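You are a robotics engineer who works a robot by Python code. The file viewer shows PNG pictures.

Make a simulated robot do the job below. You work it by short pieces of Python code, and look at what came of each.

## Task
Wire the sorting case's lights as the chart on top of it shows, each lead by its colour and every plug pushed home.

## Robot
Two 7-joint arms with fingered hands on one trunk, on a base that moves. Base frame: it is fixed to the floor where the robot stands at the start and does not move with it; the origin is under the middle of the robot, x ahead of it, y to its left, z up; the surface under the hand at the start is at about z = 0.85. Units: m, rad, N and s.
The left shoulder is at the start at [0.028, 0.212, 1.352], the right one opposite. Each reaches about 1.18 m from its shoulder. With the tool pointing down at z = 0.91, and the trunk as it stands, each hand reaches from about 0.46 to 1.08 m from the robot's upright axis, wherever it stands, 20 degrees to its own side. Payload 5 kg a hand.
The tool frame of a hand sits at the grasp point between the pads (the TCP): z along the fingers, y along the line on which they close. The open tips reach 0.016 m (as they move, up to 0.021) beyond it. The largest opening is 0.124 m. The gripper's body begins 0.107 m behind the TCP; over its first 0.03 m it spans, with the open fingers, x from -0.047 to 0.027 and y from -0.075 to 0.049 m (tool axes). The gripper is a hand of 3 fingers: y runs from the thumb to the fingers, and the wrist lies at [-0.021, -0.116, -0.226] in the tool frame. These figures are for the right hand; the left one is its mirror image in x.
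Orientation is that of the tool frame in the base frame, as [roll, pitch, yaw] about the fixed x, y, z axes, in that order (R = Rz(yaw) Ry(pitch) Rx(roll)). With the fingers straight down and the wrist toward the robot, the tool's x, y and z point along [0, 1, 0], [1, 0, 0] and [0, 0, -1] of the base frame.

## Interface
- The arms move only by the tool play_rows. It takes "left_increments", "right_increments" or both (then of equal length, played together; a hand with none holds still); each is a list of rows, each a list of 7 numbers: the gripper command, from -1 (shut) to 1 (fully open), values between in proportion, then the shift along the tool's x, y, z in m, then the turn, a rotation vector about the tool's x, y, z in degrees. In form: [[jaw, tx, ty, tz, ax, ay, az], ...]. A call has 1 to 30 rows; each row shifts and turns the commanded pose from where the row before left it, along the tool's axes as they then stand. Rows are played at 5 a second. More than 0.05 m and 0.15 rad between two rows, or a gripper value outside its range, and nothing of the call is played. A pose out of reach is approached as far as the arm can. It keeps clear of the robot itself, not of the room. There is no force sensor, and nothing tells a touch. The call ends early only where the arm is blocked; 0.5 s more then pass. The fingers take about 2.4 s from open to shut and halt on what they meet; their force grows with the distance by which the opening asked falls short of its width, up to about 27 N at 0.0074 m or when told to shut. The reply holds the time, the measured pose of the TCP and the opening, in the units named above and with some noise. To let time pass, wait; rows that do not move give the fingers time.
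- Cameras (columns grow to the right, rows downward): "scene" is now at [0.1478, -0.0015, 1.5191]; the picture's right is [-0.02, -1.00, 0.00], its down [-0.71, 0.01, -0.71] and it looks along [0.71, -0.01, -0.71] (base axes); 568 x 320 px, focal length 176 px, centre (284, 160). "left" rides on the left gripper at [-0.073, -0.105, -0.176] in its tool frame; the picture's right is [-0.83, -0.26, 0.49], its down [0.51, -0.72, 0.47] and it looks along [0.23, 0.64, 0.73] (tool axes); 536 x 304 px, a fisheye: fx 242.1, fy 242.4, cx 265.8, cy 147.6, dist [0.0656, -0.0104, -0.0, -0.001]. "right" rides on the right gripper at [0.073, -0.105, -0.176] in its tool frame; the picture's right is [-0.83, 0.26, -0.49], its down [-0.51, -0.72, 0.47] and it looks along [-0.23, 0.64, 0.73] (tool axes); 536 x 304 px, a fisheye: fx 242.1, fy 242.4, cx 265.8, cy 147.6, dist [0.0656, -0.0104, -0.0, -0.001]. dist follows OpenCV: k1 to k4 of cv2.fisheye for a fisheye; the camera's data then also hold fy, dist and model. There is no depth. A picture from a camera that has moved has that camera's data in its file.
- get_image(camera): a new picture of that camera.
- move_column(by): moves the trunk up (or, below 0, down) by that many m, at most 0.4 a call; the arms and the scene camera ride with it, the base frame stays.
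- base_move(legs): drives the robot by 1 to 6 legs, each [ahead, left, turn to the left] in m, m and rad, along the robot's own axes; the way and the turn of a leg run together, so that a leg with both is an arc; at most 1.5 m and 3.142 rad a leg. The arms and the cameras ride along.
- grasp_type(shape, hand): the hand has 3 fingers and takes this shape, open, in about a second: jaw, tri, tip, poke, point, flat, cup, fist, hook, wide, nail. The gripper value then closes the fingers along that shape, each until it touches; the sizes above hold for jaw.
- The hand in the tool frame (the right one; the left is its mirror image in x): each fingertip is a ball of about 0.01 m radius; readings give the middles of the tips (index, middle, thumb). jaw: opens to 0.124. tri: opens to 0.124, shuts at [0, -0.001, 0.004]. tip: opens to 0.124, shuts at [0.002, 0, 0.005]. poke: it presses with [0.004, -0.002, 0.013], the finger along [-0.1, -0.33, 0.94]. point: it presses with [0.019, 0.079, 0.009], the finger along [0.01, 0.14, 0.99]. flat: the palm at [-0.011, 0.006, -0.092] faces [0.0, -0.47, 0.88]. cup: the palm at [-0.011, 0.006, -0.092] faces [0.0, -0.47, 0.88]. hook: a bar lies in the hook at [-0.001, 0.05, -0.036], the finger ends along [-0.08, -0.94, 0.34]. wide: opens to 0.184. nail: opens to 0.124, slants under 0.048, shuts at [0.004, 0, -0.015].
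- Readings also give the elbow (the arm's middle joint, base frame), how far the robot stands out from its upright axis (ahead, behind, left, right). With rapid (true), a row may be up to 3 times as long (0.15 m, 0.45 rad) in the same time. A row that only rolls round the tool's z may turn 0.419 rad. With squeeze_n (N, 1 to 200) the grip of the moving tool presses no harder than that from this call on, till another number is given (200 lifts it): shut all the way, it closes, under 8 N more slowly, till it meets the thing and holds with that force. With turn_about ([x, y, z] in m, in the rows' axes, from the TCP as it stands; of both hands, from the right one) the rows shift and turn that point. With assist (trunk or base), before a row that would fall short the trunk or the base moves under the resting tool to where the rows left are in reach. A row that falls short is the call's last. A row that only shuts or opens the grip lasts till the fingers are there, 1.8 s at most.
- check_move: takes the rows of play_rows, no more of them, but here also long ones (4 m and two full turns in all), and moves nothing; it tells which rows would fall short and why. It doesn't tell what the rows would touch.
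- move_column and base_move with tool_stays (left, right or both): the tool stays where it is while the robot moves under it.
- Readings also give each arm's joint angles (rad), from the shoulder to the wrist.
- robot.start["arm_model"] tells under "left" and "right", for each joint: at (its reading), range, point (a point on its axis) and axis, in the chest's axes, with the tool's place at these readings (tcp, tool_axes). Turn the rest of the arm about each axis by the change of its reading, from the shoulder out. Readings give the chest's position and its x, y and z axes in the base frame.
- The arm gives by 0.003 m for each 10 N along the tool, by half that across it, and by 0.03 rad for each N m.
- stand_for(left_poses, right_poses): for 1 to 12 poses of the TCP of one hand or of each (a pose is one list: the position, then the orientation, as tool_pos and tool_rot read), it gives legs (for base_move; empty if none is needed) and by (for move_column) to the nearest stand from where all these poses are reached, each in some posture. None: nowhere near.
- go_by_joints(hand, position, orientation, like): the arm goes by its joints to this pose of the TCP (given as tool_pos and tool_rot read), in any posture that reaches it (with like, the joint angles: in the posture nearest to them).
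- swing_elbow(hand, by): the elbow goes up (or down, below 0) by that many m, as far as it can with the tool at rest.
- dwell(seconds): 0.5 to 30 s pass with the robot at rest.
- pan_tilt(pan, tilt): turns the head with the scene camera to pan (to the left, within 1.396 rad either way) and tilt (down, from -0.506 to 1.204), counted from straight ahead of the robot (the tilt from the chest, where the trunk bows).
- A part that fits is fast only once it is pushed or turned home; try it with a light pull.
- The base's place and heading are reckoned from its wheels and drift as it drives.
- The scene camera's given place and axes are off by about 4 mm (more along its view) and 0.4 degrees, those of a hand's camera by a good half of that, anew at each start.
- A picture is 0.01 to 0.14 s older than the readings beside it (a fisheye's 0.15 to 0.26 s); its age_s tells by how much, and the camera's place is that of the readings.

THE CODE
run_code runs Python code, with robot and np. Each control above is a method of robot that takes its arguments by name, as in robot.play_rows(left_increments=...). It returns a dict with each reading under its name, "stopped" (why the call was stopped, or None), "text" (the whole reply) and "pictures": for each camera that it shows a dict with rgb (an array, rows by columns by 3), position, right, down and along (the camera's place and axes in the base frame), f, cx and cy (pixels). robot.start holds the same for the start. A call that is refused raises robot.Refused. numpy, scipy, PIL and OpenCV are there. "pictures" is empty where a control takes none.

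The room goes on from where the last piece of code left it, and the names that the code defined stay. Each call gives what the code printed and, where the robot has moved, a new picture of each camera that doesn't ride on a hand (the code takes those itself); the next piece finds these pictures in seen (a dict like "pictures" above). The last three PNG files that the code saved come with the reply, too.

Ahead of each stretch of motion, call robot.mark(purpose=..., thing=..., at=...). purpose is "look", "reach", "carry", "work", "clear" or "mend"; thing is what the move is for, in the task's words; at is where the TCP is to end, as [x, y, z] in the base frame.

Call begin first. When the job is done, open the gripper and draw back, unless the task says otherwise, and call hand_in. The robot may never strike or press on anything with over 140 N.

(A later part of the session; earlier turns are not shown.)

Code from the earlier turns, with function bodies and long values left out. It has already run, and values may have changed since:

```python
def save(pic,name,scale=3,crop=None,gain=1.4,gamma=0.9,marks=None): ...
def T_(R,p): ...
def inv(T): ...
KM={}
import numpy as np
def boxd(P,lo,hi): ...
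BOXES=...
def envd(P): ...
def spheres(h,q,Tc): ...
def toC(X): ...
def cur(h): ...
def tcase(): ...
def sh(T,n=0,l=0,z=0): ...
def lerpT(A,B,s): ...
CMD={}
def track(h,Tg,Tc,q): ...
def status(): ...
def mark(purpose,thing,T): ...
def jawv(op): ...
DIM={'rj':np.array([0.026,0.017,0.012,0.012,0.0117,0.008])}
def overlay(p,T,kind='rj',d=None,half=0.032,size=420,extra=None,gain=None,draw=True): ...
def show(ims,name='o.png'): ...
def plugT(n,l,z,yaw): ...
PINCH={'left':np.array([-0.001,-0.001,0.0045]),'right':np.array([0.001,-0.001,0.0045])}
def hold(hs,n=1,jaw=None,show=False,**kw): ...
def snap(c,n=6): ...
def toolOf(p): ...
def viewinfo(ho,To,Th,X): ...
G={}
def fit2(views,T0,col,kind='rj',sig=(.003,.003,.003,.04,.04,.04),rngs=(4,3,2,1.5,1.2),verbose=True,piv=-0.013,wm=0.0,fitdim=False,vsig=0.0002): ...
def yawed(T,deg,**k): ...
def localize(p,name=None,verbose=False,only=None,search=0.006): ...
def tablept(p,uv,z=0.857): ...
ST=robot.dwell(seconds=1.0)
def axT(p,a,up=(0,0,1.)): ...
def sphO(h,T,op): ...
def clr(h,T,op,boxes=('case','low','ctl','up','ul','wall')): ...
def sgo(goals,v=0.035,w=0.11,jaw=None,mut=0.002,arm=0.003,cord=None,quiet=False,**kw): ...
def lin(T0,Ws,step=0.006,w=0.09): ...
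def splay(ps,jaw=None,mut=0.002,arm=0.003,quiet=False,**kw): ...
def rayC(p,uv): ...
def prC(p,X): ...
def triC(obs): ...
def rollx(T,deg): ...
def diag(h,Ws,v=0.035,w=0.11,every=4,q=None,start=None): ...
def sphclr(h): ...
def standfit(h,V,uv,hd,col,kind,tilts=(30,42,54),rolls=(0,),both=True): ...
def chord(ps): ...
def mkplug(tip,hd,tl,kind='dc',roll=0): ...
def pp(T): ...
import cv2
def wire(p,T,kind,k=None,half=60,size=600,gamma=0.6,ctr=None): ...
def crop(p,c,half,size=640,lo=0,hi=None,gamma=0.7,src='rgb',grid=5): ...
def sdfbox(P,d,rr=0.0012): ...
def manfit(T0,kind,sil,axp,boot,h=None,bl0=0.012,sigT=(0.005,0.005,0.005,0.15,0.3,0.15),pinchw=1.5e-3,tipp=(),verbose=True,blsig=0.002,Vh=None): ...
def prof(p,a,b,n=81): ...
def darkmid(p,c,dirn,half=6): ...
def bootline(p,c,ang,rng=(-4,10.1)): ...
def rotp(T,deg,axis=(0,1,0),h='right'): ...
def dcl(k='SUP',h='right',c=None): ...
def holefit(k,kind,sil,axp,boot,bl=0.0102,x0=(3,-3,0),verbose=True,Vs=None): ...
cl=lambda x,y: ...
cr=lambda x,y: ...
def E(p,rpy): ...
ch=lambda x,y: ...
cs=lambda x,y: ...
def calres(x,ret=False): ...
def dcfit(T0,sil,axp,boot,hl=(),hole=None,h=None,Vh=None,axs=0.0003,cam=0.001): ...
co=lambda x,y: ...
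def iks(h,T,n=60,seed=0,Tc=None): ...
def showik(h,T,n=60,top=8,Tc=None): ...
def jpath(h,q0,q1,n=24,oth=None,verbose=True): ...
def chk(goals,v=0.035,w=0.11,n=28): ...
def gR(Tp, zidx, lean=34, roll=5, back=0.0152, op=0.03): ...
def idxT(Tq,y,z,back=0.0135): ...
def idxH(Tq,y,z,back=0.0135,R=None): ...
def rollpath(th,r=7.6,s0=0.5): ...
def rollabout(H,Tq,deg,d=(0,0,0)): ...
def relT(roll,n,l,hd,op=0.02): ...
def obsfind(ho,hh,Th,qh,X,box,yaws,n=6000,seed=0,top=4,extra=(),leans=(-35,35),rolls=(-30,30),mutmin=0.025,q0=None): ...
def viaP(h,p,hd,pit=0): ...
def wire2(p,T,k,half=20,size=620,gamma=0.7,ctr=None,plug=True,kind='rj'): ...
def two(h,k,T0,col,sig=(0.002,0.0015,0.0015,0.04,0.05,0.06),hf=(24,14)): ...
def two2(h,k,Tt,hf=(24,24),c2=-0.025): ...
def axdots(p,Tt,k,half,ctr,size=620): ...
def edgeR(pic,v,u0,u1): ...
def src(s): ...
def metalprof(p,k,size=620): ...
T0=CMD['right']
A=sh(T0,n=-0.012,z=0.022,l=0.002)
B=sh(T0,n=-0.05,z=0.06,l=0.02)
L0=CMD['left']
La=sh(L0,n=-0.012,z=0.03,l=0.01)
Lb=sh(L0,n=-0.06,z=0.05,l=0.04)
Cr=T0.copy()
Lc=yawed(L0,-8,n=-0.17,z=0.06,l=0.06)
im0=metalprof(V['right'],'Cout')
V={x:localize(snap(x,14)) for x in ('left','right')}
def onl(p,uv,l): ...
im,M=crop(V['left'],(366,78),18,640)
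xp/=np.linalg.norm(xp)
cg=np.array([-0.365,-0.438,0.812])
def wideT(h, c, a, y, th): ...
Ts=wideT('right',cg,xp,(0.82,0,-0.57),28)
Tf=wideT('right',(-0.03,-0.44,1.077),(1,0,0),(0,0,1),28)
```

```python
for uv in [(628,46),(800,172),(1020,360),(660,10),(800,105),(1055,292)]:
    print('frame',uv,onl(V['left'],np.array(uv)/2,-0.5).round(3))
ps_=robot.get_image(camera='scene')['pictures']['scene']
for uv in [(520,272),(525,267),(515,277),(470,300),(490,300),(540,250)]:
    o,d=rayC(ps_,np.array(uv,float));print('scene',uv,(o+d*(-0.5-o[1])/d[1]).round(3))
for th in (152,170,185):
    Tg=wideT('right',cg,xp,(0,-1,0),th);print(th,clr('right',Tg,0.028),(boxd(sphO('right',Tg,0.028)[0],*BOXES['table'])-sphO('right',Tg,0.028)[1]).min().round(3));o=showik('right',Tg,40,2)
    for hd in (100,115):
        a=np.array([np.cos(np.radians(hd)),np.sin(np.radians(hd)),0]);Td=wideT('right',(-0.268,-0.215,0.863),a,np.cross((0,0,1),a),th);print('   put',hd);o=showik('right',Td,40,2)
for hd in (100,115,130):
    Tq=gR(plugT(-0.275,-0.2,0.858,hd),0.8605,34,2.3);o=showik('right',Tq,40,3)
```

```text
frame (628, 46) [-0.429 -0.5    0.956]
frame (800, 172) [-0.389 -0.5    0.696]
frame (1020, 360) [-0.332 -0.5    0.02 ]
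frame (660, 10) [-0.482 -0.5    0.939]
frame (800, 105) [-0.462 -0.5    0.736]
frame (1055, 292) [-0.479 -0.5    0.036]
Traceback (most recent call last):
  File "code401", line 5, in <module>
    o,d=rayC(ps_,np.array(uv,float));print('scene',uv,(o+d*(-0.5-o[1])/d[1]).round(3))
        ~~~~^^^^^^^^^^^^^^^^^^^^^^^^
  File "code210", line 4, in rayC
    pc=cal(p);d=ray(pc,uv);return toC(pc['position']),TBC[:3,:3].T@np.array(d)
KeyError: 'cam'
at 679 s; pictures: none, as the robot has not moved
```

```python
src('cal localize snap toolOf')
pl=snap('left',14);pr_=snap('right',14);pl2=localize(pl,verbose=True)
for p in (pl,pl2):
    print([onl(p,np.array(uv)/2,-0.5).round(3) for uv in [(628,46),(800,172),(1020,360),(660,10),(800,105),(1055,292)]])
    print('edge',[tablept(p,np.array(uv)/2,0.8514).round(3) for uv in [(678,170),(840,262),(1065,400)]])
ps_=snap('scene',6)
for uv in [(520,272),(525,267),(515,277),(470,300),(490,300),(540,250)]:
    o,d=rayC(ps_,np.array(uv,float));print('scene',uv,(o+d*(-0.5-o[1])/d[1]).round(3))
show([crop(ps_,(490,250),70,640)[0],crop(pl,(380,60),60,640,gamma=1.0)[0]])
for th in (152,170,185):
    Tg=wideT('right',cg,xp,(0,-1,0),th);print(th,clr('right',Tg,0.028),(boxd(sphO('right',Tg,0.028)[0],*BOXES['table'])-sphO('right',Tg,0.028)[1]).min().round(3));o=showik('right',Tg,40,2)
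    for hd in (100,115):
        a=np.array([np.cos(np.radians(hd)),np.sin(np.radians(hd)),0]);Td=wideT('right',(-0.268,-0.215,0.863),a,np.cross((0,0,1),a),th);print('   put',hd);o=showik('right',Td,40,2)
for hd in (100,115,130):
    Tq=gR(plugT(-0.275,-0.2,0.858,hd),0.8605,34,2.3);o=showik('right',Tq,40,3)
```

```text
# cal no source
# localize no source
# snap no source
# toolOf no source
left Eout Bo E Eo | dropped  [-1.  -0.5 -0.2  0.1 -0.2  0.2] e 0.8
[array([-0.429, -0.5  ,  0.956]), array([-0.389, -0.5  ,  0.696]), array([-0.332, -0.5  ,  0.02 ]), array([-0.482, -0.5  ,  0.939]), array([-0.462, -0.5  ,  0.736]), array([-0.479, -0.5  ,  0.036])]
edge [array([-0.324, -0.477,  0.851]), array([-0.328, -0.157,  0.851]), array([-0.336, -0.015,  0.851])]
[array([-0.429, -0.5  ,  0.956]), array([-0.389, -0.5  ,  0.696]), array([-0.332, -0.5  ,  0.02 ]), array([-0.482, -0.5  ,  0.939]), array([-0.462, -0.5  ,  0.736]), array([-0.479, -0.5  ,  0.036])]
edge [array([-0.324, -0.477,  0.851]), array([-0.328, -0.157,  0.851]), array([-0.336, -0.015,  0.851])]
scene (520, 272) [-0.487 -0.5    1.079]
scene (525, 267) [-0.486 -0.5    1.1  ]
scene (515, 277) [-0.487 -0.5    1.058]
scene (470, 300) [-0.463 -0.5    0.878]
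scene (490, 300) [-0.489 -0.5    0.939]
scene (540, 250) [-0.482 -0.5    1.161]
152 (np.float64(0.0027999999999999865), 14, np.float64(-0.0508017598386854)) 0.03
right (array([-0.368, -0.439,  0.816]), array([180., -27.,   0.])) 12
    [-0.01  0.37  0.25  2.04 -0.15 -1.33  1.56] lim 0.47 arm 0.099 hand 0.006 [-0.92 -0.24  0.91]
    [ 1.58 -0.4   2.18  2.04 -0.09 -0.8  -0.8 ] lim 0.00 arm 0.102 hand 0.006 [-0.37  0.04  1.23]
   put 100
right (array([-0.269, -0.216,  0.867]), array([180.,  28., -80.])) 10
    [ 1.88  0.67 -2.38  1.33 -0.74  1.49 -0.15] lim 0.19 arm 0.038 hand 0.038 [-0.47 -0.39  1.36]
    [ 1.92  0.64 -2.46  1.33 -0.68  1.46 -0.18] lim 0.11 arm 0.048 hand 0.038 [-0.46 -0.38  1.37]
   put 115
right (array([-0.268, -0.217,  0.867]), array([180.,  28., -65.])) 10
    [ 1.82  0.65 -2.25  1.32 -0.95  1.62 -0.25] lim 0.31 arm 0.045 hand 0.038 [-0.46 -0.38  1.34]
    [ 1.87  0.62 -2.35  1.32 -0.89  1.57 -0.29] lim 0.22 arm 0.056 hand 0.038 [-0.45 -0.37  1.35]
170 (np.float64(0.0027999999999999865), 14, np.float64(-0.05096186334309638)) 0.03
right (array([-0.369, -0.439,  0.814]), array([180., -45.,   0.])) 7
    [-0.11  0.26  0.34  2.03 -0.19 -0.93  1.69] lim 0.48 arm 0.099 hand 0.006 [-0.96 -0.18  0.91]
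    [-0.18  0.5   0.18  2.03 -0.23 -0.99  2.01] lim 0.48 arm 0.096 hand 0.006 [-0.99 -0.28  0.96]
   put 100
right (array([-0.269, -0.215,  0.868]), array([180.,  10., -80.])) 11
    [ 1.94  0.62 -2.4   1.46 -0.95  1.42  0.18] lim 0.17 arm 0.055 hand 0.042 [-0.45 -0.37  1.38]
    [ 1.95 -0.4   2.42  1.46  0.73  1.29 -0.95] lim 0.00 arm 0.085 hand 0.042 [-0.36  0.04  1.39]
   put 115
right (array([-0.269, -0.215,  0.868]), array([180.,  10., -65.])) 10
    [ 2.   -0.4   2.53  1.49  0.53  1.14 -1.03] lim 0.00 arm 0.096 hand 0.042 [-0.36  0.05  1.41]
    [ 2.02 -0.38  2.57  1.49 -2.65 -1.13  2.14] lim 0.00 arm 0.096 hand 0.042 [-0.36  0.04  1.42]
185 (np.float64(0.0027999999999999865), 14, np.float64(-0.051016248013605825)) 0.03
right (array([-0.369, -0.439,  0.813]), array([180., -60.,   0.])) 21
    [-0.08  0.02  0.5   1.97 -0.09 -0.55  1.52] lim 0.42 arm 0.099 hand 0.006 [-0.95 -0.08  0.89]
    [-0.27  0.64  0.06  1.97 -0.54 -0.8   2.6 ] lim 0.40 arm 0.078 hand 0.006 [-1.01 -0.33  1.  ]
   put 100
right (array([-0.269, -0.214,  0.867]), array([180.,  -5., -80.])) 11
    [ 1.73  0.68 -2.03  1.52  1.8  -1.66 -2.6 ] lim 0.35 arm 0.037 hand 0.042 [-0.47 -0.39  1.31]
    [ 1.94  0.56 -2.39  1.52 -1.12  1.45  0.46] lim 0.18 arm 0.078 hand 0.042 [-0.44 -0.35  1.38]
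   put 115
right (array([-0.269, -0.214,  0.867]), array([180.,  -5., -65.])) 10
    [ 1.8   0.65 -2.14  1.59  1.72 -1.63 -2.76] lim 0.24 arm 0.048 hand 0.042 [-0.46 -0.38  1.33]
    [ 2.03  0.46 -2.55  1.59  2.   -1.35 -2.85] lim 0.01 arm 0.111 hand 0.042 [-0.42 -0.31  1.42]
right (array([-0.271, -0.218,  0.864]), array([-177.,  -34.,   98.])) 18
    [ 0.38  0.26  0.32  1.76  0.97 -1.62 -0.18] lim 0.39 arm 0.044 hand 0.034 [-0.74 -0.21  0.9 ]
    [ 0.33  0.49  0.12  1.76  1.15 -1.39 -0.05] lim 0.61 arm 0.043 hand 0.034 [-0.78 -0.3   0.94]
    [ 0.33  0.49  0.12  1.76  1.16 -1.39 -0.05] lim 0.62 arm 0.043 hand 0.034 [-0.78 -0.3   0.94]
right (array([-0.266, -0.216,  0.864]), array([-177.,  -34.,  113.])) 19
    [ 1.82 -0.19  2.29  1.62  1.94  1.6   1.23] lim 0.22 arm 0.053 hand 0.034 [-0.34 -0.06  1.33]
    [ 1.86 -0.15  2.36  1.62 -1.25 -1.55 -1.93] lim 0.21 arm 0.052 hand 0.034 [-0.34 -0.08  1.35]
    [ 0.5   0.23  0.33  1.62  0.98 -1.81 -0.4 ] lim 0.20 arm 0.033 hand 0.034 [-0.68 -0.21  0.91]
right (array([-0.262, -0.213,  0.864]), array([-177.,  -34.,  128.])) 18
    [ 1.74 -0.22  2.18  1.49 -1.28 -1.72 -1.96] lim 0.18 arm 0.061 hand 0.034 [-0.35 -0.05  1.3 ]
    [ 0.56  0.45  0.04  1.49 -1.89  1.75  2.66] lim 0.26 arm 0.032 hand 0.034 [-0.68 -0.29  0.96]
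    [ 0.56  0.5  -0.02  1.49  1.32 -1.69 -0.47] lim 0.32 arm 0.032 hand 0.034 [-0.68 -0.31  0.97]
at 679 s; pictures: o.png
```

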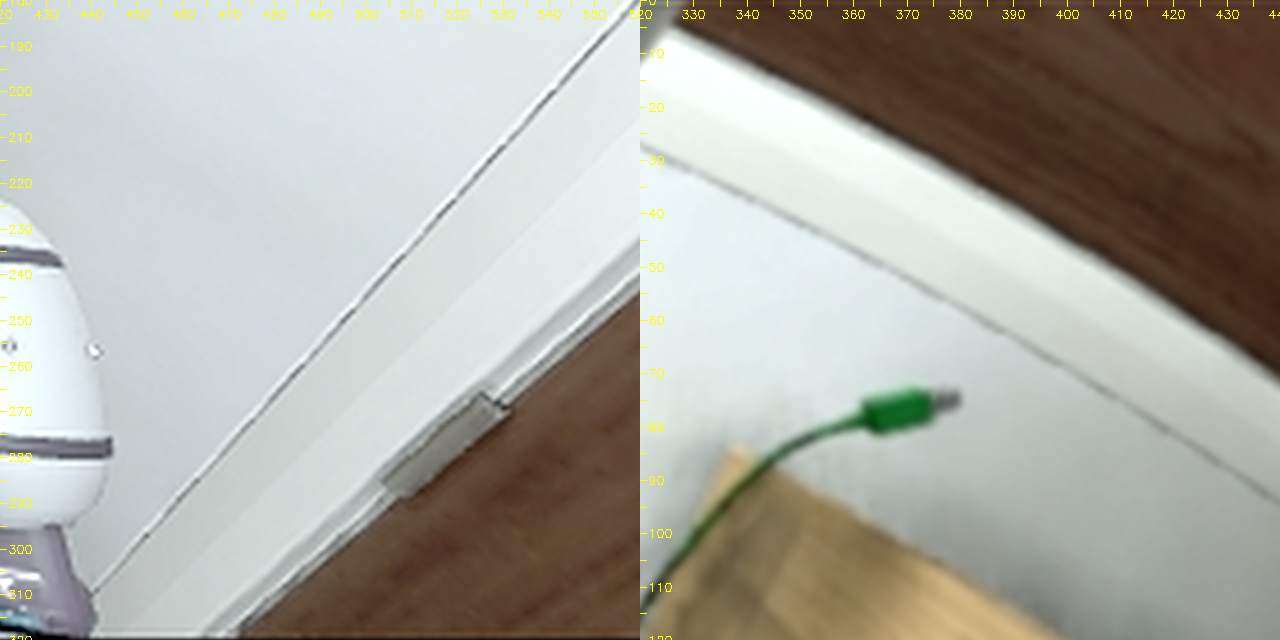

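```python
def hline(p,uvs):
    o=rayC(p,np.array(uvs[0],float))[0];ds=np.array([rayC(p,np.array(u,float))[1][:2] for u in uvs]);ds/=np.linalg.norm(ds,axis=1)[:,None];return o[:2],ds.mean(0),np.degrees(np.arctan2(ds[:,1],ds[:,0])).round(1)
def isect(a,b):
    t=np.linalg.solve(np.stack([a[1],-b[1]],1),b[0]-a[0]);return a[0]+t[0]*a[1]
for nm,ul,us in [('outer',[(320,27),(380,55),(440,95)],[(440,299),(500,242),(557,181)]),('inner',[(327,6),(400,42),(440,72)],[(474,318),(530,270),(560,243)])]:
    a=hline(pl,ul);b=hline(ps_,us);print(nm,a[2],b[2],isect(a,b).round(3))
Tc=tcase();q0=np.array(ST['right_joint angles'])
def trk(h,Ts,q,T0):
    mn=[9,9,9,0]
    for T in lin(T0,Ts,0.03,0.1)[1:]:
        q,e=track(h,T,Tc,q);_,P,r_=spheres(h,q,Tc);d=envd(P)-r_;m=np.minimum(q-KM[h]['lo'],KM[h]['hi']-q)
        mn=[min(mn[0],m.min()),min(mn[1],d[:10].min()),min(mn[2],d[10:].min()),max(mn[3],e)]
    return q,np.round(mn,3),P[2].round(2)
Tg=wideT('right',cg,xp,(0,-1,0),175)
qg,mn,el=trk('right',[sh(Tg,z=0.12),Tg],q0,CMD['right']);print(qg.round(2),mn,el)
for yw in (-40,-50,-60,-70):
    for ln in (20,35,50):
        Td=E((-0.275,-0.21,0.868),(180,-ln,yw));q,mn,el=trk('right',[sh(Tg,z=0.08),sh(Td,z=0.04),Td],qg,Tg);print(yw,ln,q.round(2),mn,el)
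```

```text
outer [-99.  -99.5 -98.8] [-67.5 -68.8 -69. ] [-0.426 -0.489]
inner [-103.9 -104.6 -103.9] [-74.4 -74.4 -74.3] [-0.486 -0.527]
[-0.08  0.12  0.43  2.02 -0.15 -0.79  1.56] [0.282 0.099 0.006 0.   ] [-0.95 -0.12  0.89]
-40 20 [ 0.46 -0.3   0.1   1.84 -1.11 -1.88  1.79] [0.07  0.094 0.006 0.   ] [-0.67  0.05  0.91]
-40 35 [ 0.34 -0.39  0.1   1.89 -1.24 -1.6   1.97] [0.    0.099 0.006 0.   ] [-0.72  0.1   0.91]
-40 50 [ 0.24 -0.39  0.05  1.88 -1.34 -1.4   2.24] [0.    0.067 0.006 0.001] [-0.76  0.11  0.91]
-50 20 [ 0.52 -0.34  0.16  1.77 -1.19 -1.93  1.9 ] [0.021 0.086 0.006 0.   ] [-0.65  0.07  0.93]
-50 35 [ 0.41 -0.39  0.12  1.81 -1.3  -1.72  2.1 ] [0.    0.086 0.006 0.001] [-0.69  0.1   0.92]
-50 50 [ 0.32 -0.39  0.05  1.79 -1.41 -1.56  2.36] [0.    0.066 0.006 0.001] [-0.73  0.1   0.91]
-60 20 [ 0.59 -0.4   0.25  1.7  -1.27 -1.97  2.02] [0.    0.084 0.006 0.005] [-0.62  0.09  0.95]
-60 35 [ 0.48 -0.4   0.15  1.72 -1.34 -1.84  2.23] [0.    0.072 0.006 0.001] [-0.66  0.1   0.93]
-60 50 [ 0.4  -0.39  0.08  1.7  -1.46 -1.71  2.47] [0.    0.061 0.006 0.001] [-0.69  0.1   0.92]
-70 20 [ 0.65 -0.4   0.33  1.63 -1.31 -2.01  2.14] [0.    0.083 0.006 0.045] [-0.59  0.08  0.96]
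-70 35 [ 0.55 -0.4   0.19  1.63 -1.37 -1.95  2.35] [0.    0.064 0.006 0.001] [-0.63  0.09  0.94]
-70 50 [ 0.48 -0.39  0.12  1.59 -1.49 -1.84  2.57] [0.    0.042 0.006 0.001] [-0.66  0.1   0.93]
at 679 s; pictures: none, as the robot has not moved
```

```python
BOXES['frame']=([-0.50,-1,0],[-0.42,-0.485,3])
print(envd(np.array([[-0.45,-0.45,1.0]])))
def clrall(h,T,op):
    P,r_=sphO(h,T,op);return {b:round(float((boxd(P,*BOXES[b])-r_).min()),3) for b in ('table','wall','frame')}
def rotc(T,deg,axis,h='right'): return rotp(T,deg,axis,h)
Tg=wideT('right',cg,xp,(0,-1,0),165);zp=np.array([-0.82,0,0.57])
Tg=rotp(rotp(Tg,-7,zp),5,xp);print(pp(Tg),Tg[:3,2].round(2),clrall('right',Tg,0.036))
Tpre=Tg@T_(np.eye(3),(0,0,-0.035))
Wa=sh(lerpT(CMD['right'],Tpre,0.75),z=0.04,l=0.01)
q=diag('right',[Wa,Tpre],every=3);chk({'right':[Wa,Tpre,Tg]})
# second grasp
for dr,hd,c in [(40,152,(-0.359,-0.325,0.828)),(35,148,(-0.352,-0.31,0.835))]:
    a=np.array([np.cos(np.radians(hd))*np.cos(np.radians(dr)),np.sin(np.radians(hd))*np.cos(np.radians(dr)),-np.sin(np.radians(dr))])
    T2=wideT('right',c,a,np.cross(a,(0,0,1)),33);print(pp(T2),clrall('right',T2,0.03));o=showik('right',T2,80,5)
```

```text
[0.035]
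(array([-0.369, -0.439,  0.815]), array([-176.,  -40.,  -11.])) [ 0.65 -0.05 -0.76] {'table': 0.027, 'wall': 0.006, 'frame': -0.009}
0 [-0.13 -0.4   0.98] [ 0.61  0.25  0.12  1.81 -0.28 -1.56  1.43] j6 0.45 arm 0.129 elb [-0.64 -0.21  0.93]
3 [-0.18 -0.4   0.97] [ 0.5   0.25  0.17  1.91 -0.27 -1.54  1.45] j6 0.46 arm 0.131 elb [-0.68 -0.21  0.91]
6 [-0.26 -0.41  0.94] [ 0.29  0.23  0.25  2.07 -0.26 -1.48  1.49] j4 0.44 arm 0.115 elb [-0.77 -0.19  0.89]
9 [-0.34 -0.42  0.9 ] [ 0.1   0.19  0.34  2.16 -0.24 -1.36  1.55] j4 0.35 arm 0.112 elb [-0.87 -0.17  0.88]
12 [-0.39 -0.44  0.85] [-0.04  0.15  0.39  2.13 -0.23 -1.19  1.6 ] j4 0.38 arm 0.102 elb [-0.93 -0.14  0.89]
13 [-0.39 -0.44  0.84] [-0.05  0.15  0.4   2.13 -0.23 -1.17  1.61] j4 0.38 arm 0.101 elb [-0.93 -0.14  0.89]
every row is in reach
right fingertips at the last pose, as now bent (base frame): [[0.599, -0.46, 0.81], [0.549, -0.433, 0.849], [0.598, -0.415, 0.812]]
(array([-0.358, -0.324,  0.833]), array([180.,   7., 152.])) {'table': 0.007, 'wall': 0.09, 'frame': 0.078}
right (array([-0.358, -0.324,  0.833]), array([180.,   7., 152.])) 54
    [ 1.61 -0.26  2.01  1.84  2.16  1.77  0.18] lim 0.14 arm 0.016 hand 0.030 [-0.36 -0.03  1.25]
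    [ 1.64 -0.25  2.05  1.84  2.13  1.74  0.16] lim 0.15 arm 0.015 hand 0.030 [-0.35 -0.03  1.26]
    [ 1.63 -0.25  2.04  1.84 -1.   -1.75 -2.97] lim 0.03 arm 0.015 hand 0.030 [-0.35 -0.03  1.26]
    [ 2.06  0.14  2.57  1.84  1.72  1.16 -0.05] lim 0.00 arm 0.009 hand 0.030 [-0.37 -0.2   1.44]
    [ 2.06  0.14  2.57  1.84  1.72  1.16 -0.05] lim 0.00 arm 0.009 hand 0.030 [-0.37 -0.2   1.44]
(array([-0.351, -0.31 ,  0.84 ]), array([180.,   2., 148.])) {'table': -0.001, 'wall': 0.1, 'frame': 0.092}
right (array([-0.351, -0.31 ,  0.84 ]), array([180.,   2., 148.])) 53
    [ 1.69 -0.26  2.08  1.83 -1.07 -1.69 -2.86] lim 0.14 arm 0.026 hand 0.033 [-0.35 -0.03  1.28]
    [ 1.65 -0.28  2.03  1.83  2.11  1.74  0.31] lim 0.12 arm 0.027 hand 0.033 [-0.35 -0.02  1.26]
    [ 1.53 -0.32  1.9   1.83  2.22  1.84  0.38] lim 0.08 arm 0.030 hand 0.033 [-0.37  0.    1.22]
    [ 1.38 -0.36  1.72  1.83 -0.77 -1.96 -2.65] lim 0.04 arm 0.030 hand 0.033 [-0.39  0.02  1.16]
    [2.07 0.1  2.57 1.83 1.7  1.16 0.11] lim 0.00 arm 0.021 hand 0.033 [-0.37 -0.19  1.45]
at 679 s; pictures: scene
```

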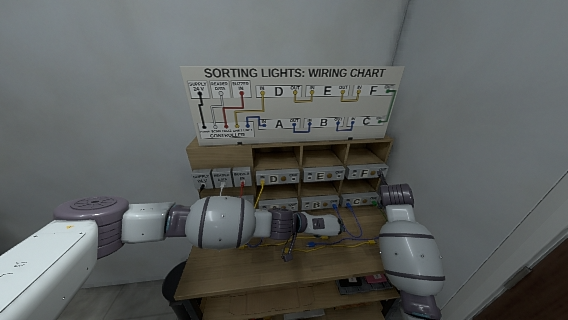

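```python
Tg0=wideT('right',cg,xp,(0,-1,0),160)
for a1,a2 in [(-10,0),(10,0),(0,-10),(0,10),(-8,-8)]:
    T=rotp(rotp(Tg0,a1,zp),a2,xp);print(a1,a2,T[:3,2].round(2),clrall('right',T,0.034))
def showlow(h,T,n=80,top=4):
    o=[x for x in iks(h,T,n) if x[4][2]<1.12 and x[0][5]<0];print(pp(T),len(o));o.sort(key=lambda x:-min(x[1]*0.2,x[2]))
    for q,l,a,b,el in o[:top]:print('   ',q.round(2),'lim %.2f arm %.3f hand %.3f'%(l,a,b),el.round(2))
for dr,hd,c,th,rl in [(40,152,(-0.359,-0.325,0.828),33,0),(40,152,(-0.359,-0.325,0.828),45,0),(40,152,(-0.359,-0.325,0.828),33,10),(40,152,(-0.359,-0.325,0.828),33,-10),(40,140,(-0.355,-0.32,0.828),33,0)]:
    a=np.array([np.cos(np.radians(hd))*np.cos(np.radians(dr)),np.sin(np.radians(hd))*np.cos(np.radians(dr)),-np.sin(np.radians(dr))])
    T2=rotp(wideT('right',c,a,np.cross(a,(0,0,1)),th),rl,a);print(dr,hd,th,rl,clrall('right',T2,0.03));showlow('right',T2)
for hd in (110,120,130):
    showlow('right',gR(plugT(-0.27,-0.21,0.858,hd),0.8605,34,2.3))
```

```text
-10 0 [ 0.58  0.06 -0.81] {'table': 0.028, 'wall': -0.001, 'frame': -0.012}
10 0 [ 0.58 -0.06 -0.81] {'table': 0.027, 'wall': 0.006, 'frame': -0.002}
0 -10 [ 0.56  0.16 -0.81] {'table': 0.026, 'wall': -0.009, 'frame': -0.013}
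0 10 [ 0.56 -0.16 -0.81] {'table': 0.027, 'wall': 0.014, 'frame': -0.0}
-8 -8 [ 0.57  0.18 -0.81] {'table': 0.029, 'wall': -0.01, 'frame': -0.014}
40 152 33 0 {'table': 0.007, 'wall': 0.09, 'frame': 0.078}
(array([-0.358, -0.324,  0.833]), array([180.,   7., 152.])) 5
    [ 0.38  0.14  0.57  1.84  0.76 -1.96 -1.5 ] lim 0.04 arm -0.016 hand 0.030 [-0.73 -0.16  0.89]
    [ 0.26  0.36  0.39  1.84  1.   -1.75 -1.32] lim 0.25 arm -0.018 hand 0.030 [-0.8  -0.25  0.91]
    [ 0.24  0.42  0.35  1.84  1.05 -1.7  -1.28] lim 0.31 arm -0.018 hand 0.030 [-0.81 -0.27  0.92]
    [ 0.16  1.05 -0.15  1.84  1.5  -1.04 -1.08] lim 0.67 arm -0.053 hand 0.030 [-0.86 -0.48  1.11]
40 152 45 0 {'table': 0.002, 'wall': 0.075, 'frame': 0.068}
(array([-0.357, -0.325,  0.832]), array([180.,  -5., 152.])) 7
    [ 0.41  0.27  0.46  1.71  0.89 -2.01 -1.3 ] lim 0.00 arm -0.024 hand 0.025 [-0.73 -0.22  0.91]
    [ 0.41  0.27  0.46  1.71  0.89 -2.01 -1.3 ] lim 0.00 arm -0.024 hand 0.025 [-0.73 -0.22  0.91]
    [ 0.34  0.45  0.3   1.71  1.1  -1.83 -1.18] lim 0.18 arm -0.025 hand 0.025 [-0.77 -0.29  0.93]
    [ 0.27  0.78  0.02  1.71  1.4  -1.49 -1.06] lim 0.52 arm -0.027 hand 0.025 [-0.81 -0.41  1.01]
40 152 33 10 {'table': 0.001, 'wall': 0.112, 'frame': 0.101}
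(array([-0.358, -0.324,  0.832]), array([-172.,    7.,  147.])) 5
    [ 0.26  0.36  0.34  1.9   0.83 -1.74 -1.19] lim 0.27 arm 0.013 hand 0.022 [-0.8  -0.25  0.91]
    [ 0.23  0.45  0.28  1.9   0.9  -1.66 -1.13] lim 0.34 arm 0.013 hand 0.022 [-0.82 -0.28  0.92]
    [ 0.44  0.01  0.61  1.9   0.46 -1.99 -1.54] lim 0.02 arm 0.019 hand 0.022 [-0.7  -0.11  0.89]
    [ 0.16  0.85 -0.02  1.91  1.17 -1.28 -0.9 ] lim 0.61 arm -0.001 hand 0.022 [-0.85 -0.43  1.03]
40 152 33 -10 {'table': 0.013, 'wall': 0.067, 'frame': 0.052}
(array([-0.358, -0.325,  0.833]), array([172.,   7., 157.])) 3
    [ 0.17  0.67  0.2   1.76  1.41 -1.47 -1.35] lim 0.54 arm -0.044 hand 0.037 [-0.85 -0.37  0.98]
    [ 0.19  0.6   0.25  1.76  1.35 -1.54 -1.36] lim 0.47 arm -0.045 hand 0.037 [-0.84 -0.34  0.96]
    [ 0.28  0.37  0.42  1.76  1.16 -1.78 -1.44] lim 0.23 arm -0.047 hand 0.037 [-0.79 -0.26  0.91]
40 140 33 0 {'table': -0.002, 'wall': 0.103, 'frame': 0.09}
(array([-0.354, -0.32 ,  0.833]), array([180.,   7., 140.])) 6
    [ 0.4   0.03  0.64  1.9   0.62 -1.91 -1.42] lim 0.09 arm 0.005 hand 0.027 [-0.72 -0.11  0.89]
    [ 0.4   0.03  0.64  1.9   0.62 -1.91 -1.42] lim 0.10 arm 0.005 hand 0.027 [-0.72 -0.12  0.89]
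    [ 0.25  0.28  0.43  1.9   0.88 -1.7  -1.18] lim 0.31 arm 0.001 hand 0.027 [-0.8  -0.22  0.9 ]
    [ 0.16  0.51  0.28  1.9   1.04 -1.49 -1.03] lim 0.52 arm -0.001 hand 0.027 [-0.85 -0.31  0.94]
(array([-0.263, -0.227,  0.864]), array([-177.,  -34.,  108.])) 7
    [ 0.51  0.18  0.4   1.64  0.9  -1.81 -0.39] lim 0.19 arm 0.026 hand 0.034 [-0.68 -0.18  0.91]
    [ 0.48  0.25  0.33  1.64  0.99 -1.75 -0.34] lim 0.26 arm 0.025 hand 0.034 [-0.7  -0.21  0.91]
    [ 0.54  0.1   0.48  1.64  0.81 -1.88 -0.45] lim 0.12 arm 0.027 hand 0.034 [-0.66 -0.15  0.91]
    [ 0.45  0.35  0.24  1.64  1.09 -1.65 -0.28] lim 0.36 arm 0.025 hand 0.034 [-0.72 -0.25  0.92]
(array([-0.26 , -0.225,  0.864]), array([-177.,  -34.,  118.])) 6
    [ 0.55  0.24  0.32  1.55  0.99 -1.86 -0.48] lim 0.15 arm 0.022 hand 0.034 [-0.66 -0.21  0.92]
    [ 0.53  0.31  0.25  1.55  1.07 -1.8  -0.44] lim 0.21 arm 0.021 hand 0.034 [-0.68 -0.24  0.93]
    [ 0.52  0.38  0.18  1.55  1.14 -1.73 -0.4 ] lim 0.28 arm 0.021 hand 0.034 [-0.69 -0.27  0.94]
    [ 0.5   0.47  0.08  1.55  1.24 -1.64 -0.37] lim 0.37 arm 0.021 hand 0.034 [-0.7  -0.3   0.95]
(array([-0.257, -0.223,  0.864]), array([-177.,  -34.,  128.])) 9
    [ 0.59  0.37  0.14  1.46  1.15 -1.84 -0.53] lim 0.17 arm 0.023 hand 0.034 [-0.66 -0.27  0.95]
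    [ 0.6   0.31  0.22  1.46  1.07 -1.9  -0.57] lim 0.11 arm 0.023 hand 0.034 [-0.65 -0.24  0.94]
    [ 0.58  0.51 -0.02  1.46  1.32 -1.69 -0.48] lim 0.32 arm 0.019 hand 0.034 [-0.68 -0.32  0.97]
    [ 0.61  0.28  0.24  1.46  1.04 -1.92 -0.58] lim 0.09 arm 0.023 hand 0.034 [-0.64 -0.23  0.94]
at 679 s; pictures: none, as the robot has not moved
```

```python
for th in (145,152):
    for a1,a2 in [(8,8),(10,12)]:
        T=rotp(rotp(wideT('right',cg,xp,(0,-1,0),th),a1,zp),a2,xp);print(th,a1,a2,pp(T),clrall('right',T,0.034),clrall('right',T@T_(np.eye(3),(0,0,-0.035)),0.034))
for yw,ln,P in [(-20,15,(-0.355,-0.32,0.835)),(-30,20,(-0.355,-0.32,0.835)),(-25,30,(-0.265,-0.22,0.868)),(-35,30,(-0.265,-0.22,0.868))]:
    showlow('right',E(P,(-170,-ln,yw)),80,3)
```

```text
145 8 8 (array([-0.367, -0.438,  0.816]), array([168., -19.,   2.])) {'table': 0.03, 'wall': 0.016, 'frame': 0.013} {'table': 0.041, 'wall': 0.022, 'frame': 0.011}
145 10 12 (array([-0.367, -0.438,  0.816]), array([164., -19.,   1.])) {'table': 0.029, 'wall': 0.02, 'frame': 0.017} {'table': 0.04, 'wall': 0.03, 'frame': 0.019}
152 8 8 (array([-0.368, -0.438,  0.816]), array([168., -26.,   4.])) {'table': 0.03, 'wall': 0.015, 'frame': 0.007} {'table': 0.045, 'wall': 0.022, 'frame': 0.007}
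152 10 12 (array([-0.368, -0.438,  0.816]), array([163., -26.,   3.])) {'table': 0.029, 'wall': 0.02, 'frame': 0.012} {'table': 0.044, 'wall': 0.029, 'frame': 0.015}
(array([-0.355, -0.32 ,  0.835]), array([-170.,  -15.,  -20.])) 8
    [ 0.26 -0.05  0.27  2.08 -0.52 -1.77  1.39] lim 0.23 arm 0.140 hand 0.028 [-0.77 -0.06  0.87]
    [ 0.24  0.03  0.22  2.08 -0.46 -1.81  1.47] lim 0.19 arm 0.140 hand 0.028 [-0.79 -0.09  0.87]
    [ 0.22  0.13  0.15  2.08 -0.38 -1.86  1.58] lim 0.15 arm 0.140 hand 0.028 [-0.8  -0.14  0.88]
(array([-0.355, -0.32 ,  0.835]), array([-170.,  -20.,  -30.])) 6
    [ 0.21  0.15  0.1   2.08 -0.43 -1.87  1.8 ] lim 0.13 arm 0.134 hand 0.025 [-0.81 -0.14  0.88]
    [ 0.2   0.23  0.05  2.08 -0.36 -1.91  1.89] lim 0.10 arm 0.134 hand 0.025 [-0.81 -0.18  0.88]
    [ 0.35 -0.34  0.47  2.08 -0.78 -1.56  1.35] lim 0.06 arm 0.134 hand 0.025 [-0.72  0.07  0.9 ]
(array([-0.265, -0.22 ,  0.868]), array([-170.,  -30.,  -25.])) 12
    [ 0.3   0.07 -0.11  2.04 -0.58 -1.79  1.92] lim 0.21 arm 0.132 hand 0.043 [-0.76 -0.1   0.88]
    [ 0.32 -0.35  0.19  2.04 -0.86 -1.49  1.57] lim 0.05 arm 0.132 hand 0.043 [-0.73  0.08  0.9 ]
    [ 0.53  0.64 -0.64  2.04 -0.   -1.99  2.57] lim 0.02 arm 0.076 hand 0.043 [-0.71 -0.35  0.98]
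(array([-0.265, -0.22 ,  0.868]), array([-170.,  -30.,  -35.])) 6
    [ 0.34 -0.   -0.1   1.98 -0.7  -1.86  2.  ] lim 0.15 arm 0.123 hand 0.043 [-0.74 -0.07  0.88]
    [ 0.34 -0.3   0.12  1.98 -0.93 -1.62  1.78] lim 0.10 arm 0.124 hand 0.043 [-0.72  0.06  0.9 ]
    [ 0.36  0.12 -0.19  1.98 -0.59 -1.94  2.12] lim 0.07 arm 0.124 hand 0.043 [-0.74 -0.13  0.88]
at 679 s; pictures: none, as the robot has not moved
```

```python
Tg=rotp(rotp(wideT('right',cg,xp,(0,-1,0),148),8,zp),8,xp)
Tpre=Tg@T_(np.eye(3),(0,0,-0.035))
Wa=sh(lerpT(CMD['right'],Tpre,0.75),z=0.035,l=0.012)
mark('mend','the green lead',Tg)
sgo({'right':[Wa,Tpre]},v=0.028,jaw={'right':jawv(0.036)})
status();print(sphclr('right'),toC(ST['right_elbow']).round(3))
V={x:localize(snap(x,10)) for x in ('left','right')}
save(V['left'],'l.png',2,gain=1.3);save(V['right'],'r.png',2,gain=1.3)
```

```text
rows 16 {'right': [0.126, 0.013, 0.389, 0.0]} mut 0.097 cord {'right': 0.116} OK
t 682.1
 left at [-0.2201 -0.1175  0.9841] off [ 1.9  1.8 -1.6] mm [-0.  -0.3 -0. ] deg open 0.0234 clr 0.182/0.132 q [ 1.52  0.54 -1.75  1.87  0.26 -0.21  0.37] tips [[-1.0, 21.3, 4.8], [0.3, -23.2, 4.0]]
 right at [-0.3804 -0.4323  0.8475] off [ 0.7 -0.8 -0. ] mm [ 0.1 -0.1 -0. ] deg open 0.0343 clr 0.127/0.014 q [ 0.02  0.3   0.2   2.1  -0.43 -1.42  1.49] tips [[1.5, 27.8, 5.6], [-0.5, -28.6, 3.5]]
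[304. 267. 217. 213. 168. 155. 172. 137. 156. 127.] [-0.903 -0.21   0.903]
at 682 s; pictures: scene, l.png, r.png
```

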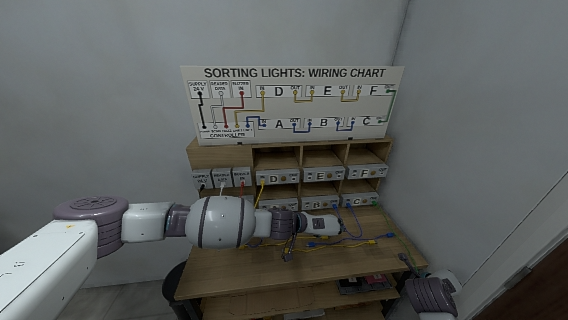

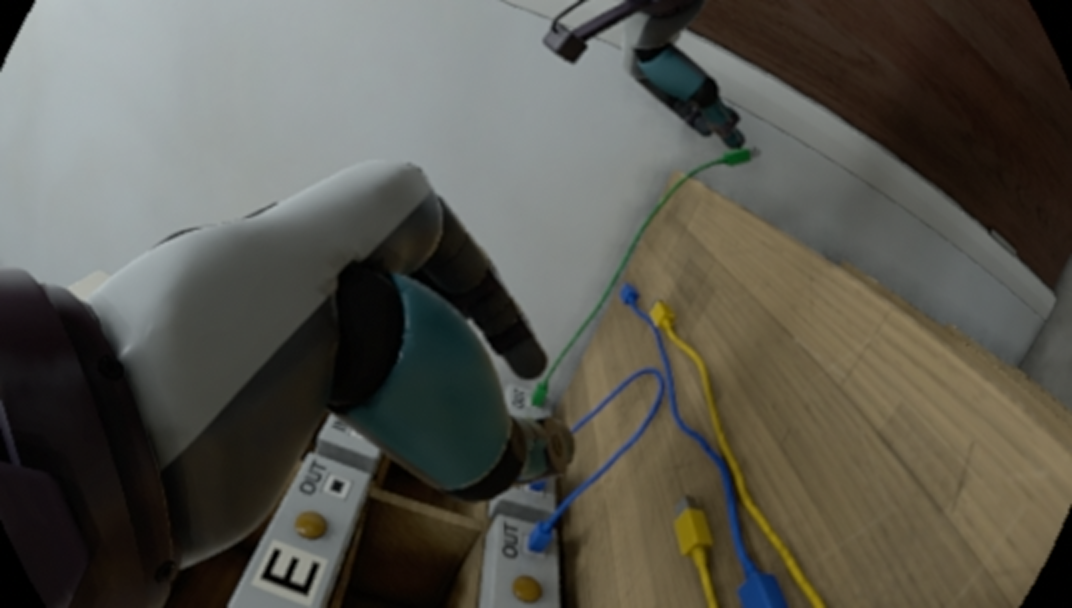

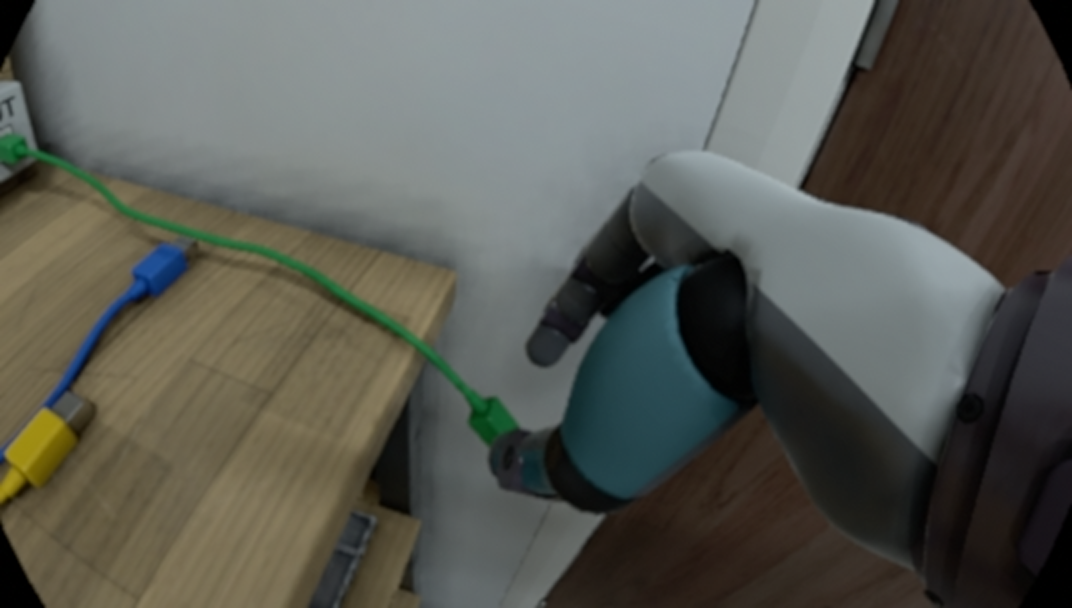

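```python
m=triC([(V['left'],np.array([737,156])/2),(V['right'],np.array([495,425])/2)]);print(m)
Tp0=axT(m+xp*0.0127,xp)
Tp=fit2([V['left'],V['right']],Tp0,'green','rj',sig=(0.003,0.003,0.003,0.2,0.15,0.15),rngs=(4,3,2,1.5,1.2))
print(pp(Tp),Tp[:3,:3].round(2))
show([overlay(V['left'],Tp,'rj',size=560),overlay(V['right'],Tp,'rj',size=560)])
```

```text
[-0.36690177 -0.43659237  0.81147675]
plug [-0.3735 -0.437   0.8032] rpy [ -12.1   52.8 -176.7] d [-2.1 -0.   0.2] sd [0.6 0.6 0.4] [1.4 1.4 2.3] n [27, 34] mad px 0.09 
(array([-0.374, -0.437,  0.803]), array([ -12.,   53., -177.])) [[-0.6   0.22 -0.77]
 [-0.03 -0.97 -0.25]
 [-0.8  -0.13  0.59]]
at 682 s; pictures: o.png
```

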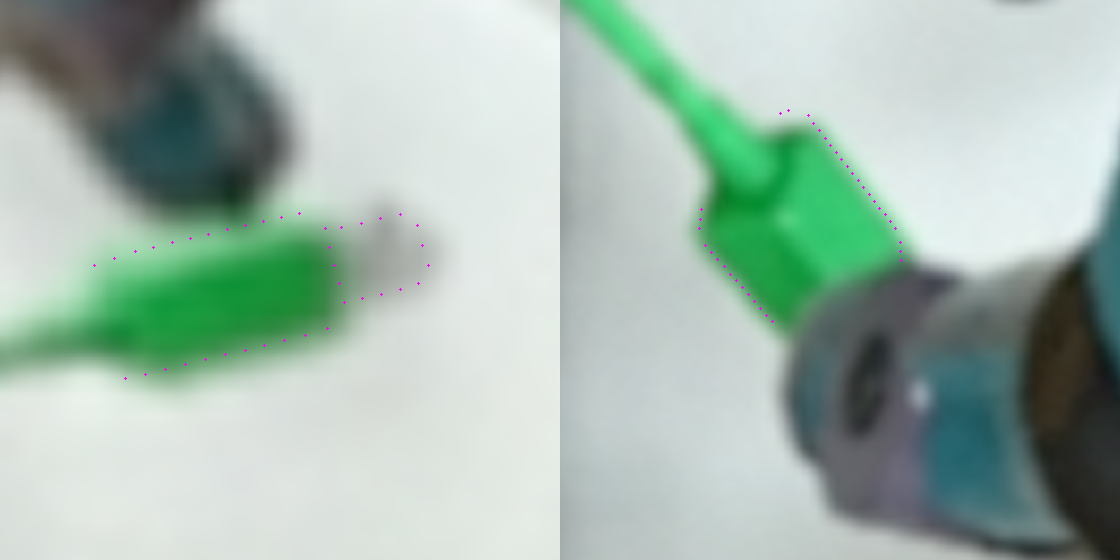

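```python
def wbox(p,T,half=20,size=420,gamma=0.8,kind='rj',col=(255,0,255),vis=True):
    d=DIM[kind];c=prC(p,(T@np.array([-0.01,0,0,1]))[:3])[0];im,M=crop(p,c,half,size,gamma=gamma);im=im.copy();o=rayC(p,c)[0]
    for (x0,x1,y,z,cl) in [(-d[0],0,d[1]/2,d[2]/2,col),(0,d[3],d[4]/2,d[5]/2,(255,90,0))]:
        lo=np.array([x0,-y,-z]);hi=np.array([x1,y,z]);oc=(inv(T)@np.r_[o,1])[:3]
        for ax in range(3):
            for s,b in ((-1,lo),(1,hi)):
                if s*(oc[ax]-b[ax])>0:
                    u,v=[i for i in range(3) if i!=ax];P=[]
                    for a_,b_ in ((lo,lo),(lo,hi),(hi,hi),(hi,lo)):
                        x=np.zeros(3);x[ax]=b[ax];x[u]=a_[u];x[v]=b_[v];P.append(x)
                    U=prC(p,np.array(P)@T[:3,:3].T+T[:3,3])*M[0,0]+M[:,2]
                    cv2.polylines(im,[(U*16).astype(np.int32)],True,cl,1,cv2.LINE_AA,4)
    return im
show([wbox(V['right'],rollx(Tp,r)) for r in (-12,0,15)])
```

```text
at 682 s; pictures: o.png
```

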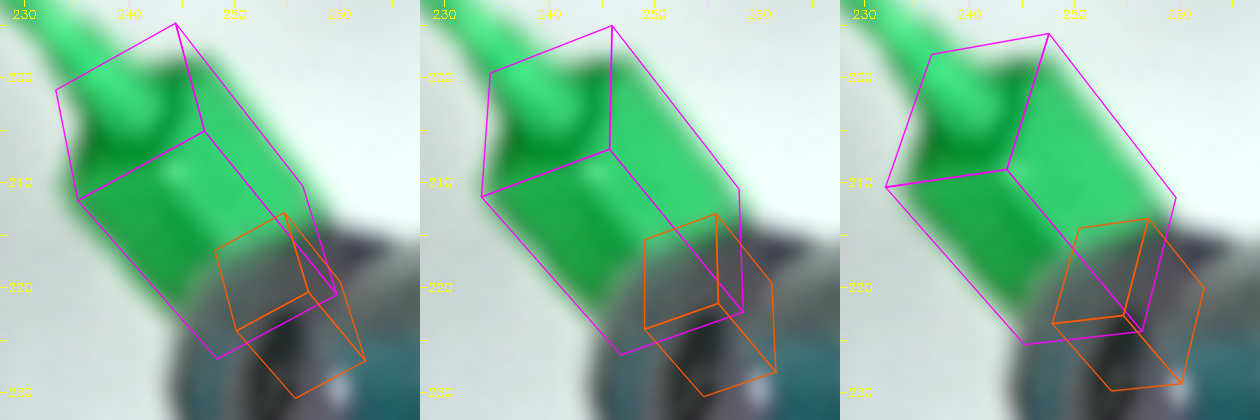

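```python
Tp=rollx(Tp,13);xp=Tp[:3,0];zp=Tp[:3,2];cg=(Tp@np.array([-0.0128,0,0,1]))[:3]
Tg=rotp(rotp(wideT('right',cg,xp,Tp[:3,1],148),8,zp),6,xp);print(pp(Tg),clrall('right',Tg,0.035))
print((toolOf(V['right'])[:3,3]-CMD['right'][:3,3]).round(4))
H=Tg@inv(toolOf(V['right']))@CMD['right']
splay({'right':lin(CMD['right'],[H@T_(np.eye(3),(0,0,-0.018)),H],0.008)})
V={x:localize(snap(x,10)) for x in ('left','right')};status()
g=inv(toolOf(V['right']))@Tp;print('pinch off',(((g@np.array([-0.0128,0,0,1]))[:3]-PINCH['right'])*1000).round(1))
show([wbox(V['right'],Tp,36,600),wbox(V['left'],Tp,18,600)])
```

```text
(array([-0.368, -0.437,  0.817]), array([169., -20.,   7.])) {'table': 0.03, 'wall': 0.014, 'frame': 0.013}
[-0.0003 -0.001  -0.0004]
rows 6 {'right': [0.114, 0.013, 0.406, 0.0]} mut 0.169 cord {'right': 0.196} OK
t 683.5
 left at [-0.2201 -0.1176  0.984 ] off [ 1.9  1.7 -1.7] mm [-0.  -0.3 -0. ] deg open 0.0234 clr 0.182/0.131 q [ 1.52  0.54 -1.75  1.87  0.26 -0.21  0.37] tips [[-1.0, 21.3, 4.8], [0.3, -23.2, 4.0]]
 right at [-0.3668 -0.4356  0.8169] off [ 1.2  0.4 -0.8] mm [-0.3  0.   0.3] deg open 0.0343 clr 0.116/0.018 q [ 0.03  0.32  0.18  2.03 -0.39 -1.36  1.46] tips [[1.5, 27.8, 5.6], [-0.5, -28.6, 3.5]]
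pinch off [-0.6  0.7 -0.1]
at 684 s; pictures: scene, o.png
```

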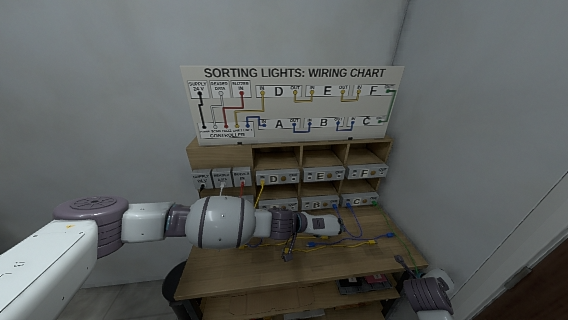

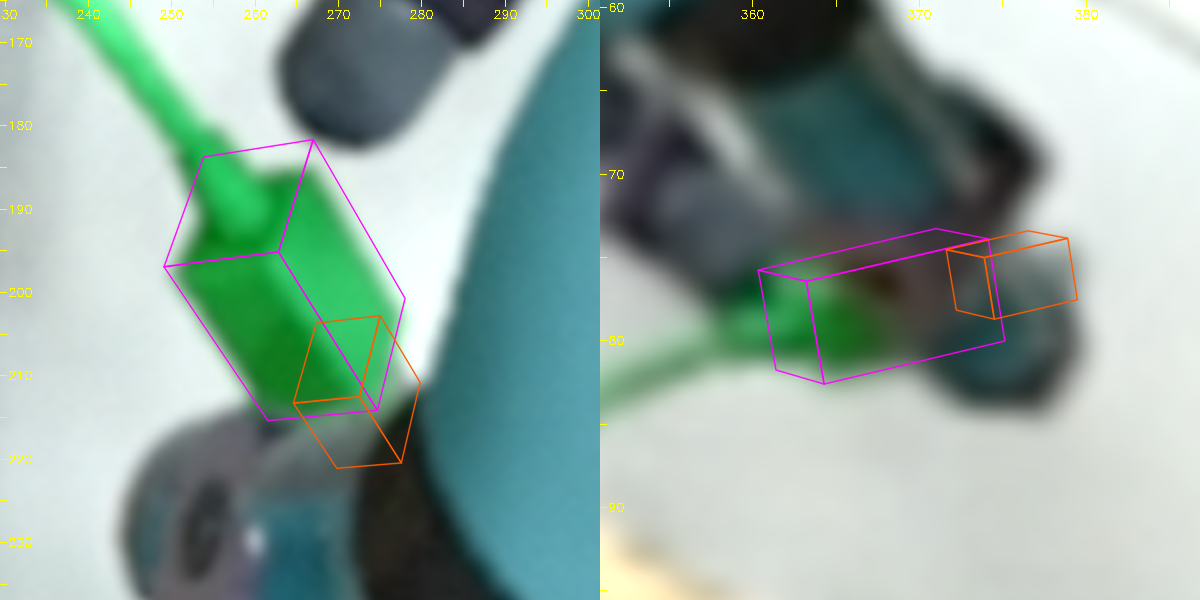

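```python
hold(['right'],1,jaw={'right':-1},squeeze_n=12)
V={x:localize(snap(x,10)) for x in ('left','right')};status()
show([wbox(V['right'],Tp,36,600),wbox(V['left'],Tp,18,600)])
```

```text
t 685.2
 left at [-0.2202 -0.1176  0.984 ] off [ 1.8  1.7 -1.7] mm [-0.  -0.3 -0. ] deg open 0.0234 clr 0.182/0.131 q [ 1.52  0.54 -1.75  1.87  0.26 -0.21  0.37] tips [[-1.0, 21.3, 4.8], [0.3, -23.2, 4.0]]
 right at [-0.3673 -0.4356  0.8166] off [ 0.8  0.3 -1.1] mm [-0.3  0.   0.3] deg open 0.0140 clr 0.116/0.017 q [ 0.03  0.32  0.18  2.03 -0.39 -1.36  1.46] tips [[3.4, 13.9, 4.8], [-1.1, -17.1, 3.0]]
at 686 s; pictures: scene, o.png
```

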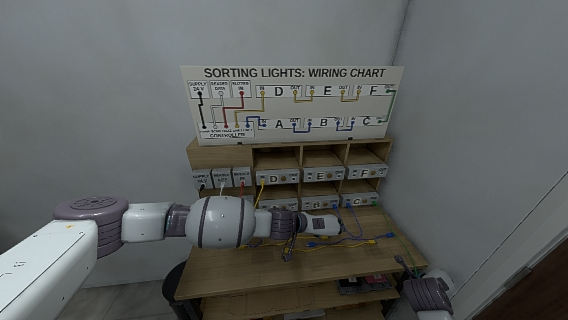

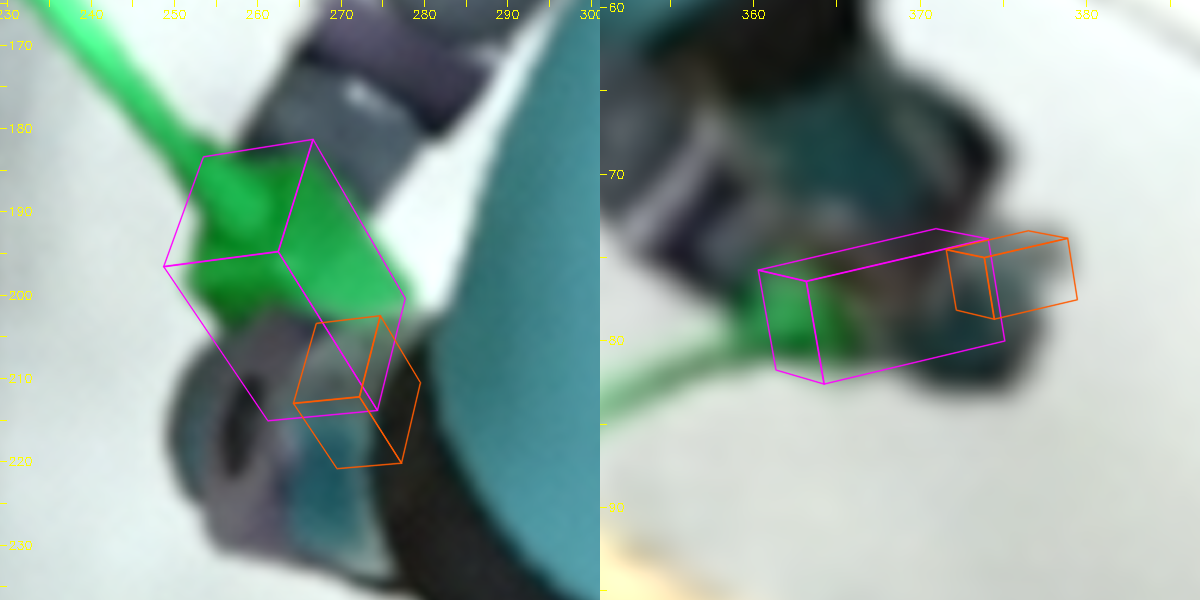

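```python
G['right']=inv(CMD['right'])@sh(Tp,*( (CMD['right'][:3,3]-toolOf(V['right'])[:3,3])-(CMD['right'][:3,3]-cur('right')[:3,3])))
def byrear(r,hd,dr,roll=0):
    T=E((0,0,0),(roll,dr,hd));T[:3,3]=np.array(r)+T[:3,0]*0.0255;return T
print((Tp@np.array([-0.0255,0,0,1]))[:3].round(3),pp(Tp))
Ps=[byrear((-0.354,-0.428,0.852),178,50,2),byrear((-0.347,-0.38,0.864),167,46,4),byrear((-0.339,-0.338,0.858),156,45,8),byrear((-0.343,-0.328,0.842),154,45,10)]
Ws=[P@inv(G['right']) for P in Ps]
for P,W in zip(Ps,Ws):
    r=(P@np.array([-0.0255,0,0,1]))[:3];print(pp(W),'chord %.3f'%np.linalg.norm(r-[-0.0255,-0.44,0.897]),clrall('right',W,0.028))
q=diag('right',Ws,v=0.015,w=0.06,every=3);chk({'right':Ws})
```

```text
[-0.358 -0.436  0.823] (array([-0.374, -0.437,  0.803]), array([   1.,   53., -177.]))
(array([-0.365, -0.427,  0.847]), array([168., -17.,   1.])) chord 0.332 {'table': 0.027, 'wall': 0.028, 'frame': 0.025}
(array([-0.358, -0.377,  0.86 ]), array([167., -13., -12.])) chord 0.329 {'table': 0.015, 'wall': 0.084, 'frame': 0.078}
(array([-0.349, -0.333,  0.854]), array([164., -12., -25.])) chord 0.332 {'table': -0.003, 'wall': 0.133, 'frame': 0.129}
(array([-0.353, -0.322,  0.838]), array([163., -12., -28.])) chord 0.341 {'table': -0.007, 'wall': 0.146, 'frame': 0.139}
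0 [-0.37 -0.44  0.82] [ 0.02  0.33  0.19  2.03 -0.38 -1.36  1.45] j4 0.48 arm 0.114 elb [-0.9  -0.22  0.9 ]
3 [-0.37 -0.43  0.84] [ 0.07  0.31  0.17  2.05 -0.43 -1.47  1.44] j4 0.46 arm 0.126 elb [-0.88 -0.21  0.9 ]
6 [-0.36 -0.4   0.85] [ 0.17  0.25  0.1   2.05 -0.58 -1.67  1.46] j6 0.34 arm 0.129 elb [-0.83 -0.19  0.89]
9 [-0.36 -0.37  0.86] [ 0.25  0.19  0.03  2.01 -0.74 -1.84  1.5 ] j6 0.17 arm 0.119 elb [-0.79 -0.16  0.88]
12 [-0.35 -0.34  0.86] [ 0.31  0.12 -0.02  1.93 -0.88 -1.95  1.57] j6 0.06 arm 0.104 elb [-0.76 -0.13  0.88]
15 [-0.35 -0.32  0.84] [ 0.33  0.08 -0.04  1.86 -0.97 -2.01  1.65] j6 0.00 arm 0.082 elb [-0.74 -0.11  0.88]
16 [-0.35 -0.32  0.84] [ 0.33  0.08 -0.04  1.85 -0.97 -2.01  1.66] j6 0.00 arm 0.080 elb [-0.74 -0.11  0.88]
every row is in reach
right fingertips at the last pose, as now bent (base frame): [[0.594, -0.335, 0.837], [0.582, -0.289, 0.895], [0.603, -0.306, 0.829]]
at 686 s; pictures: scene
```

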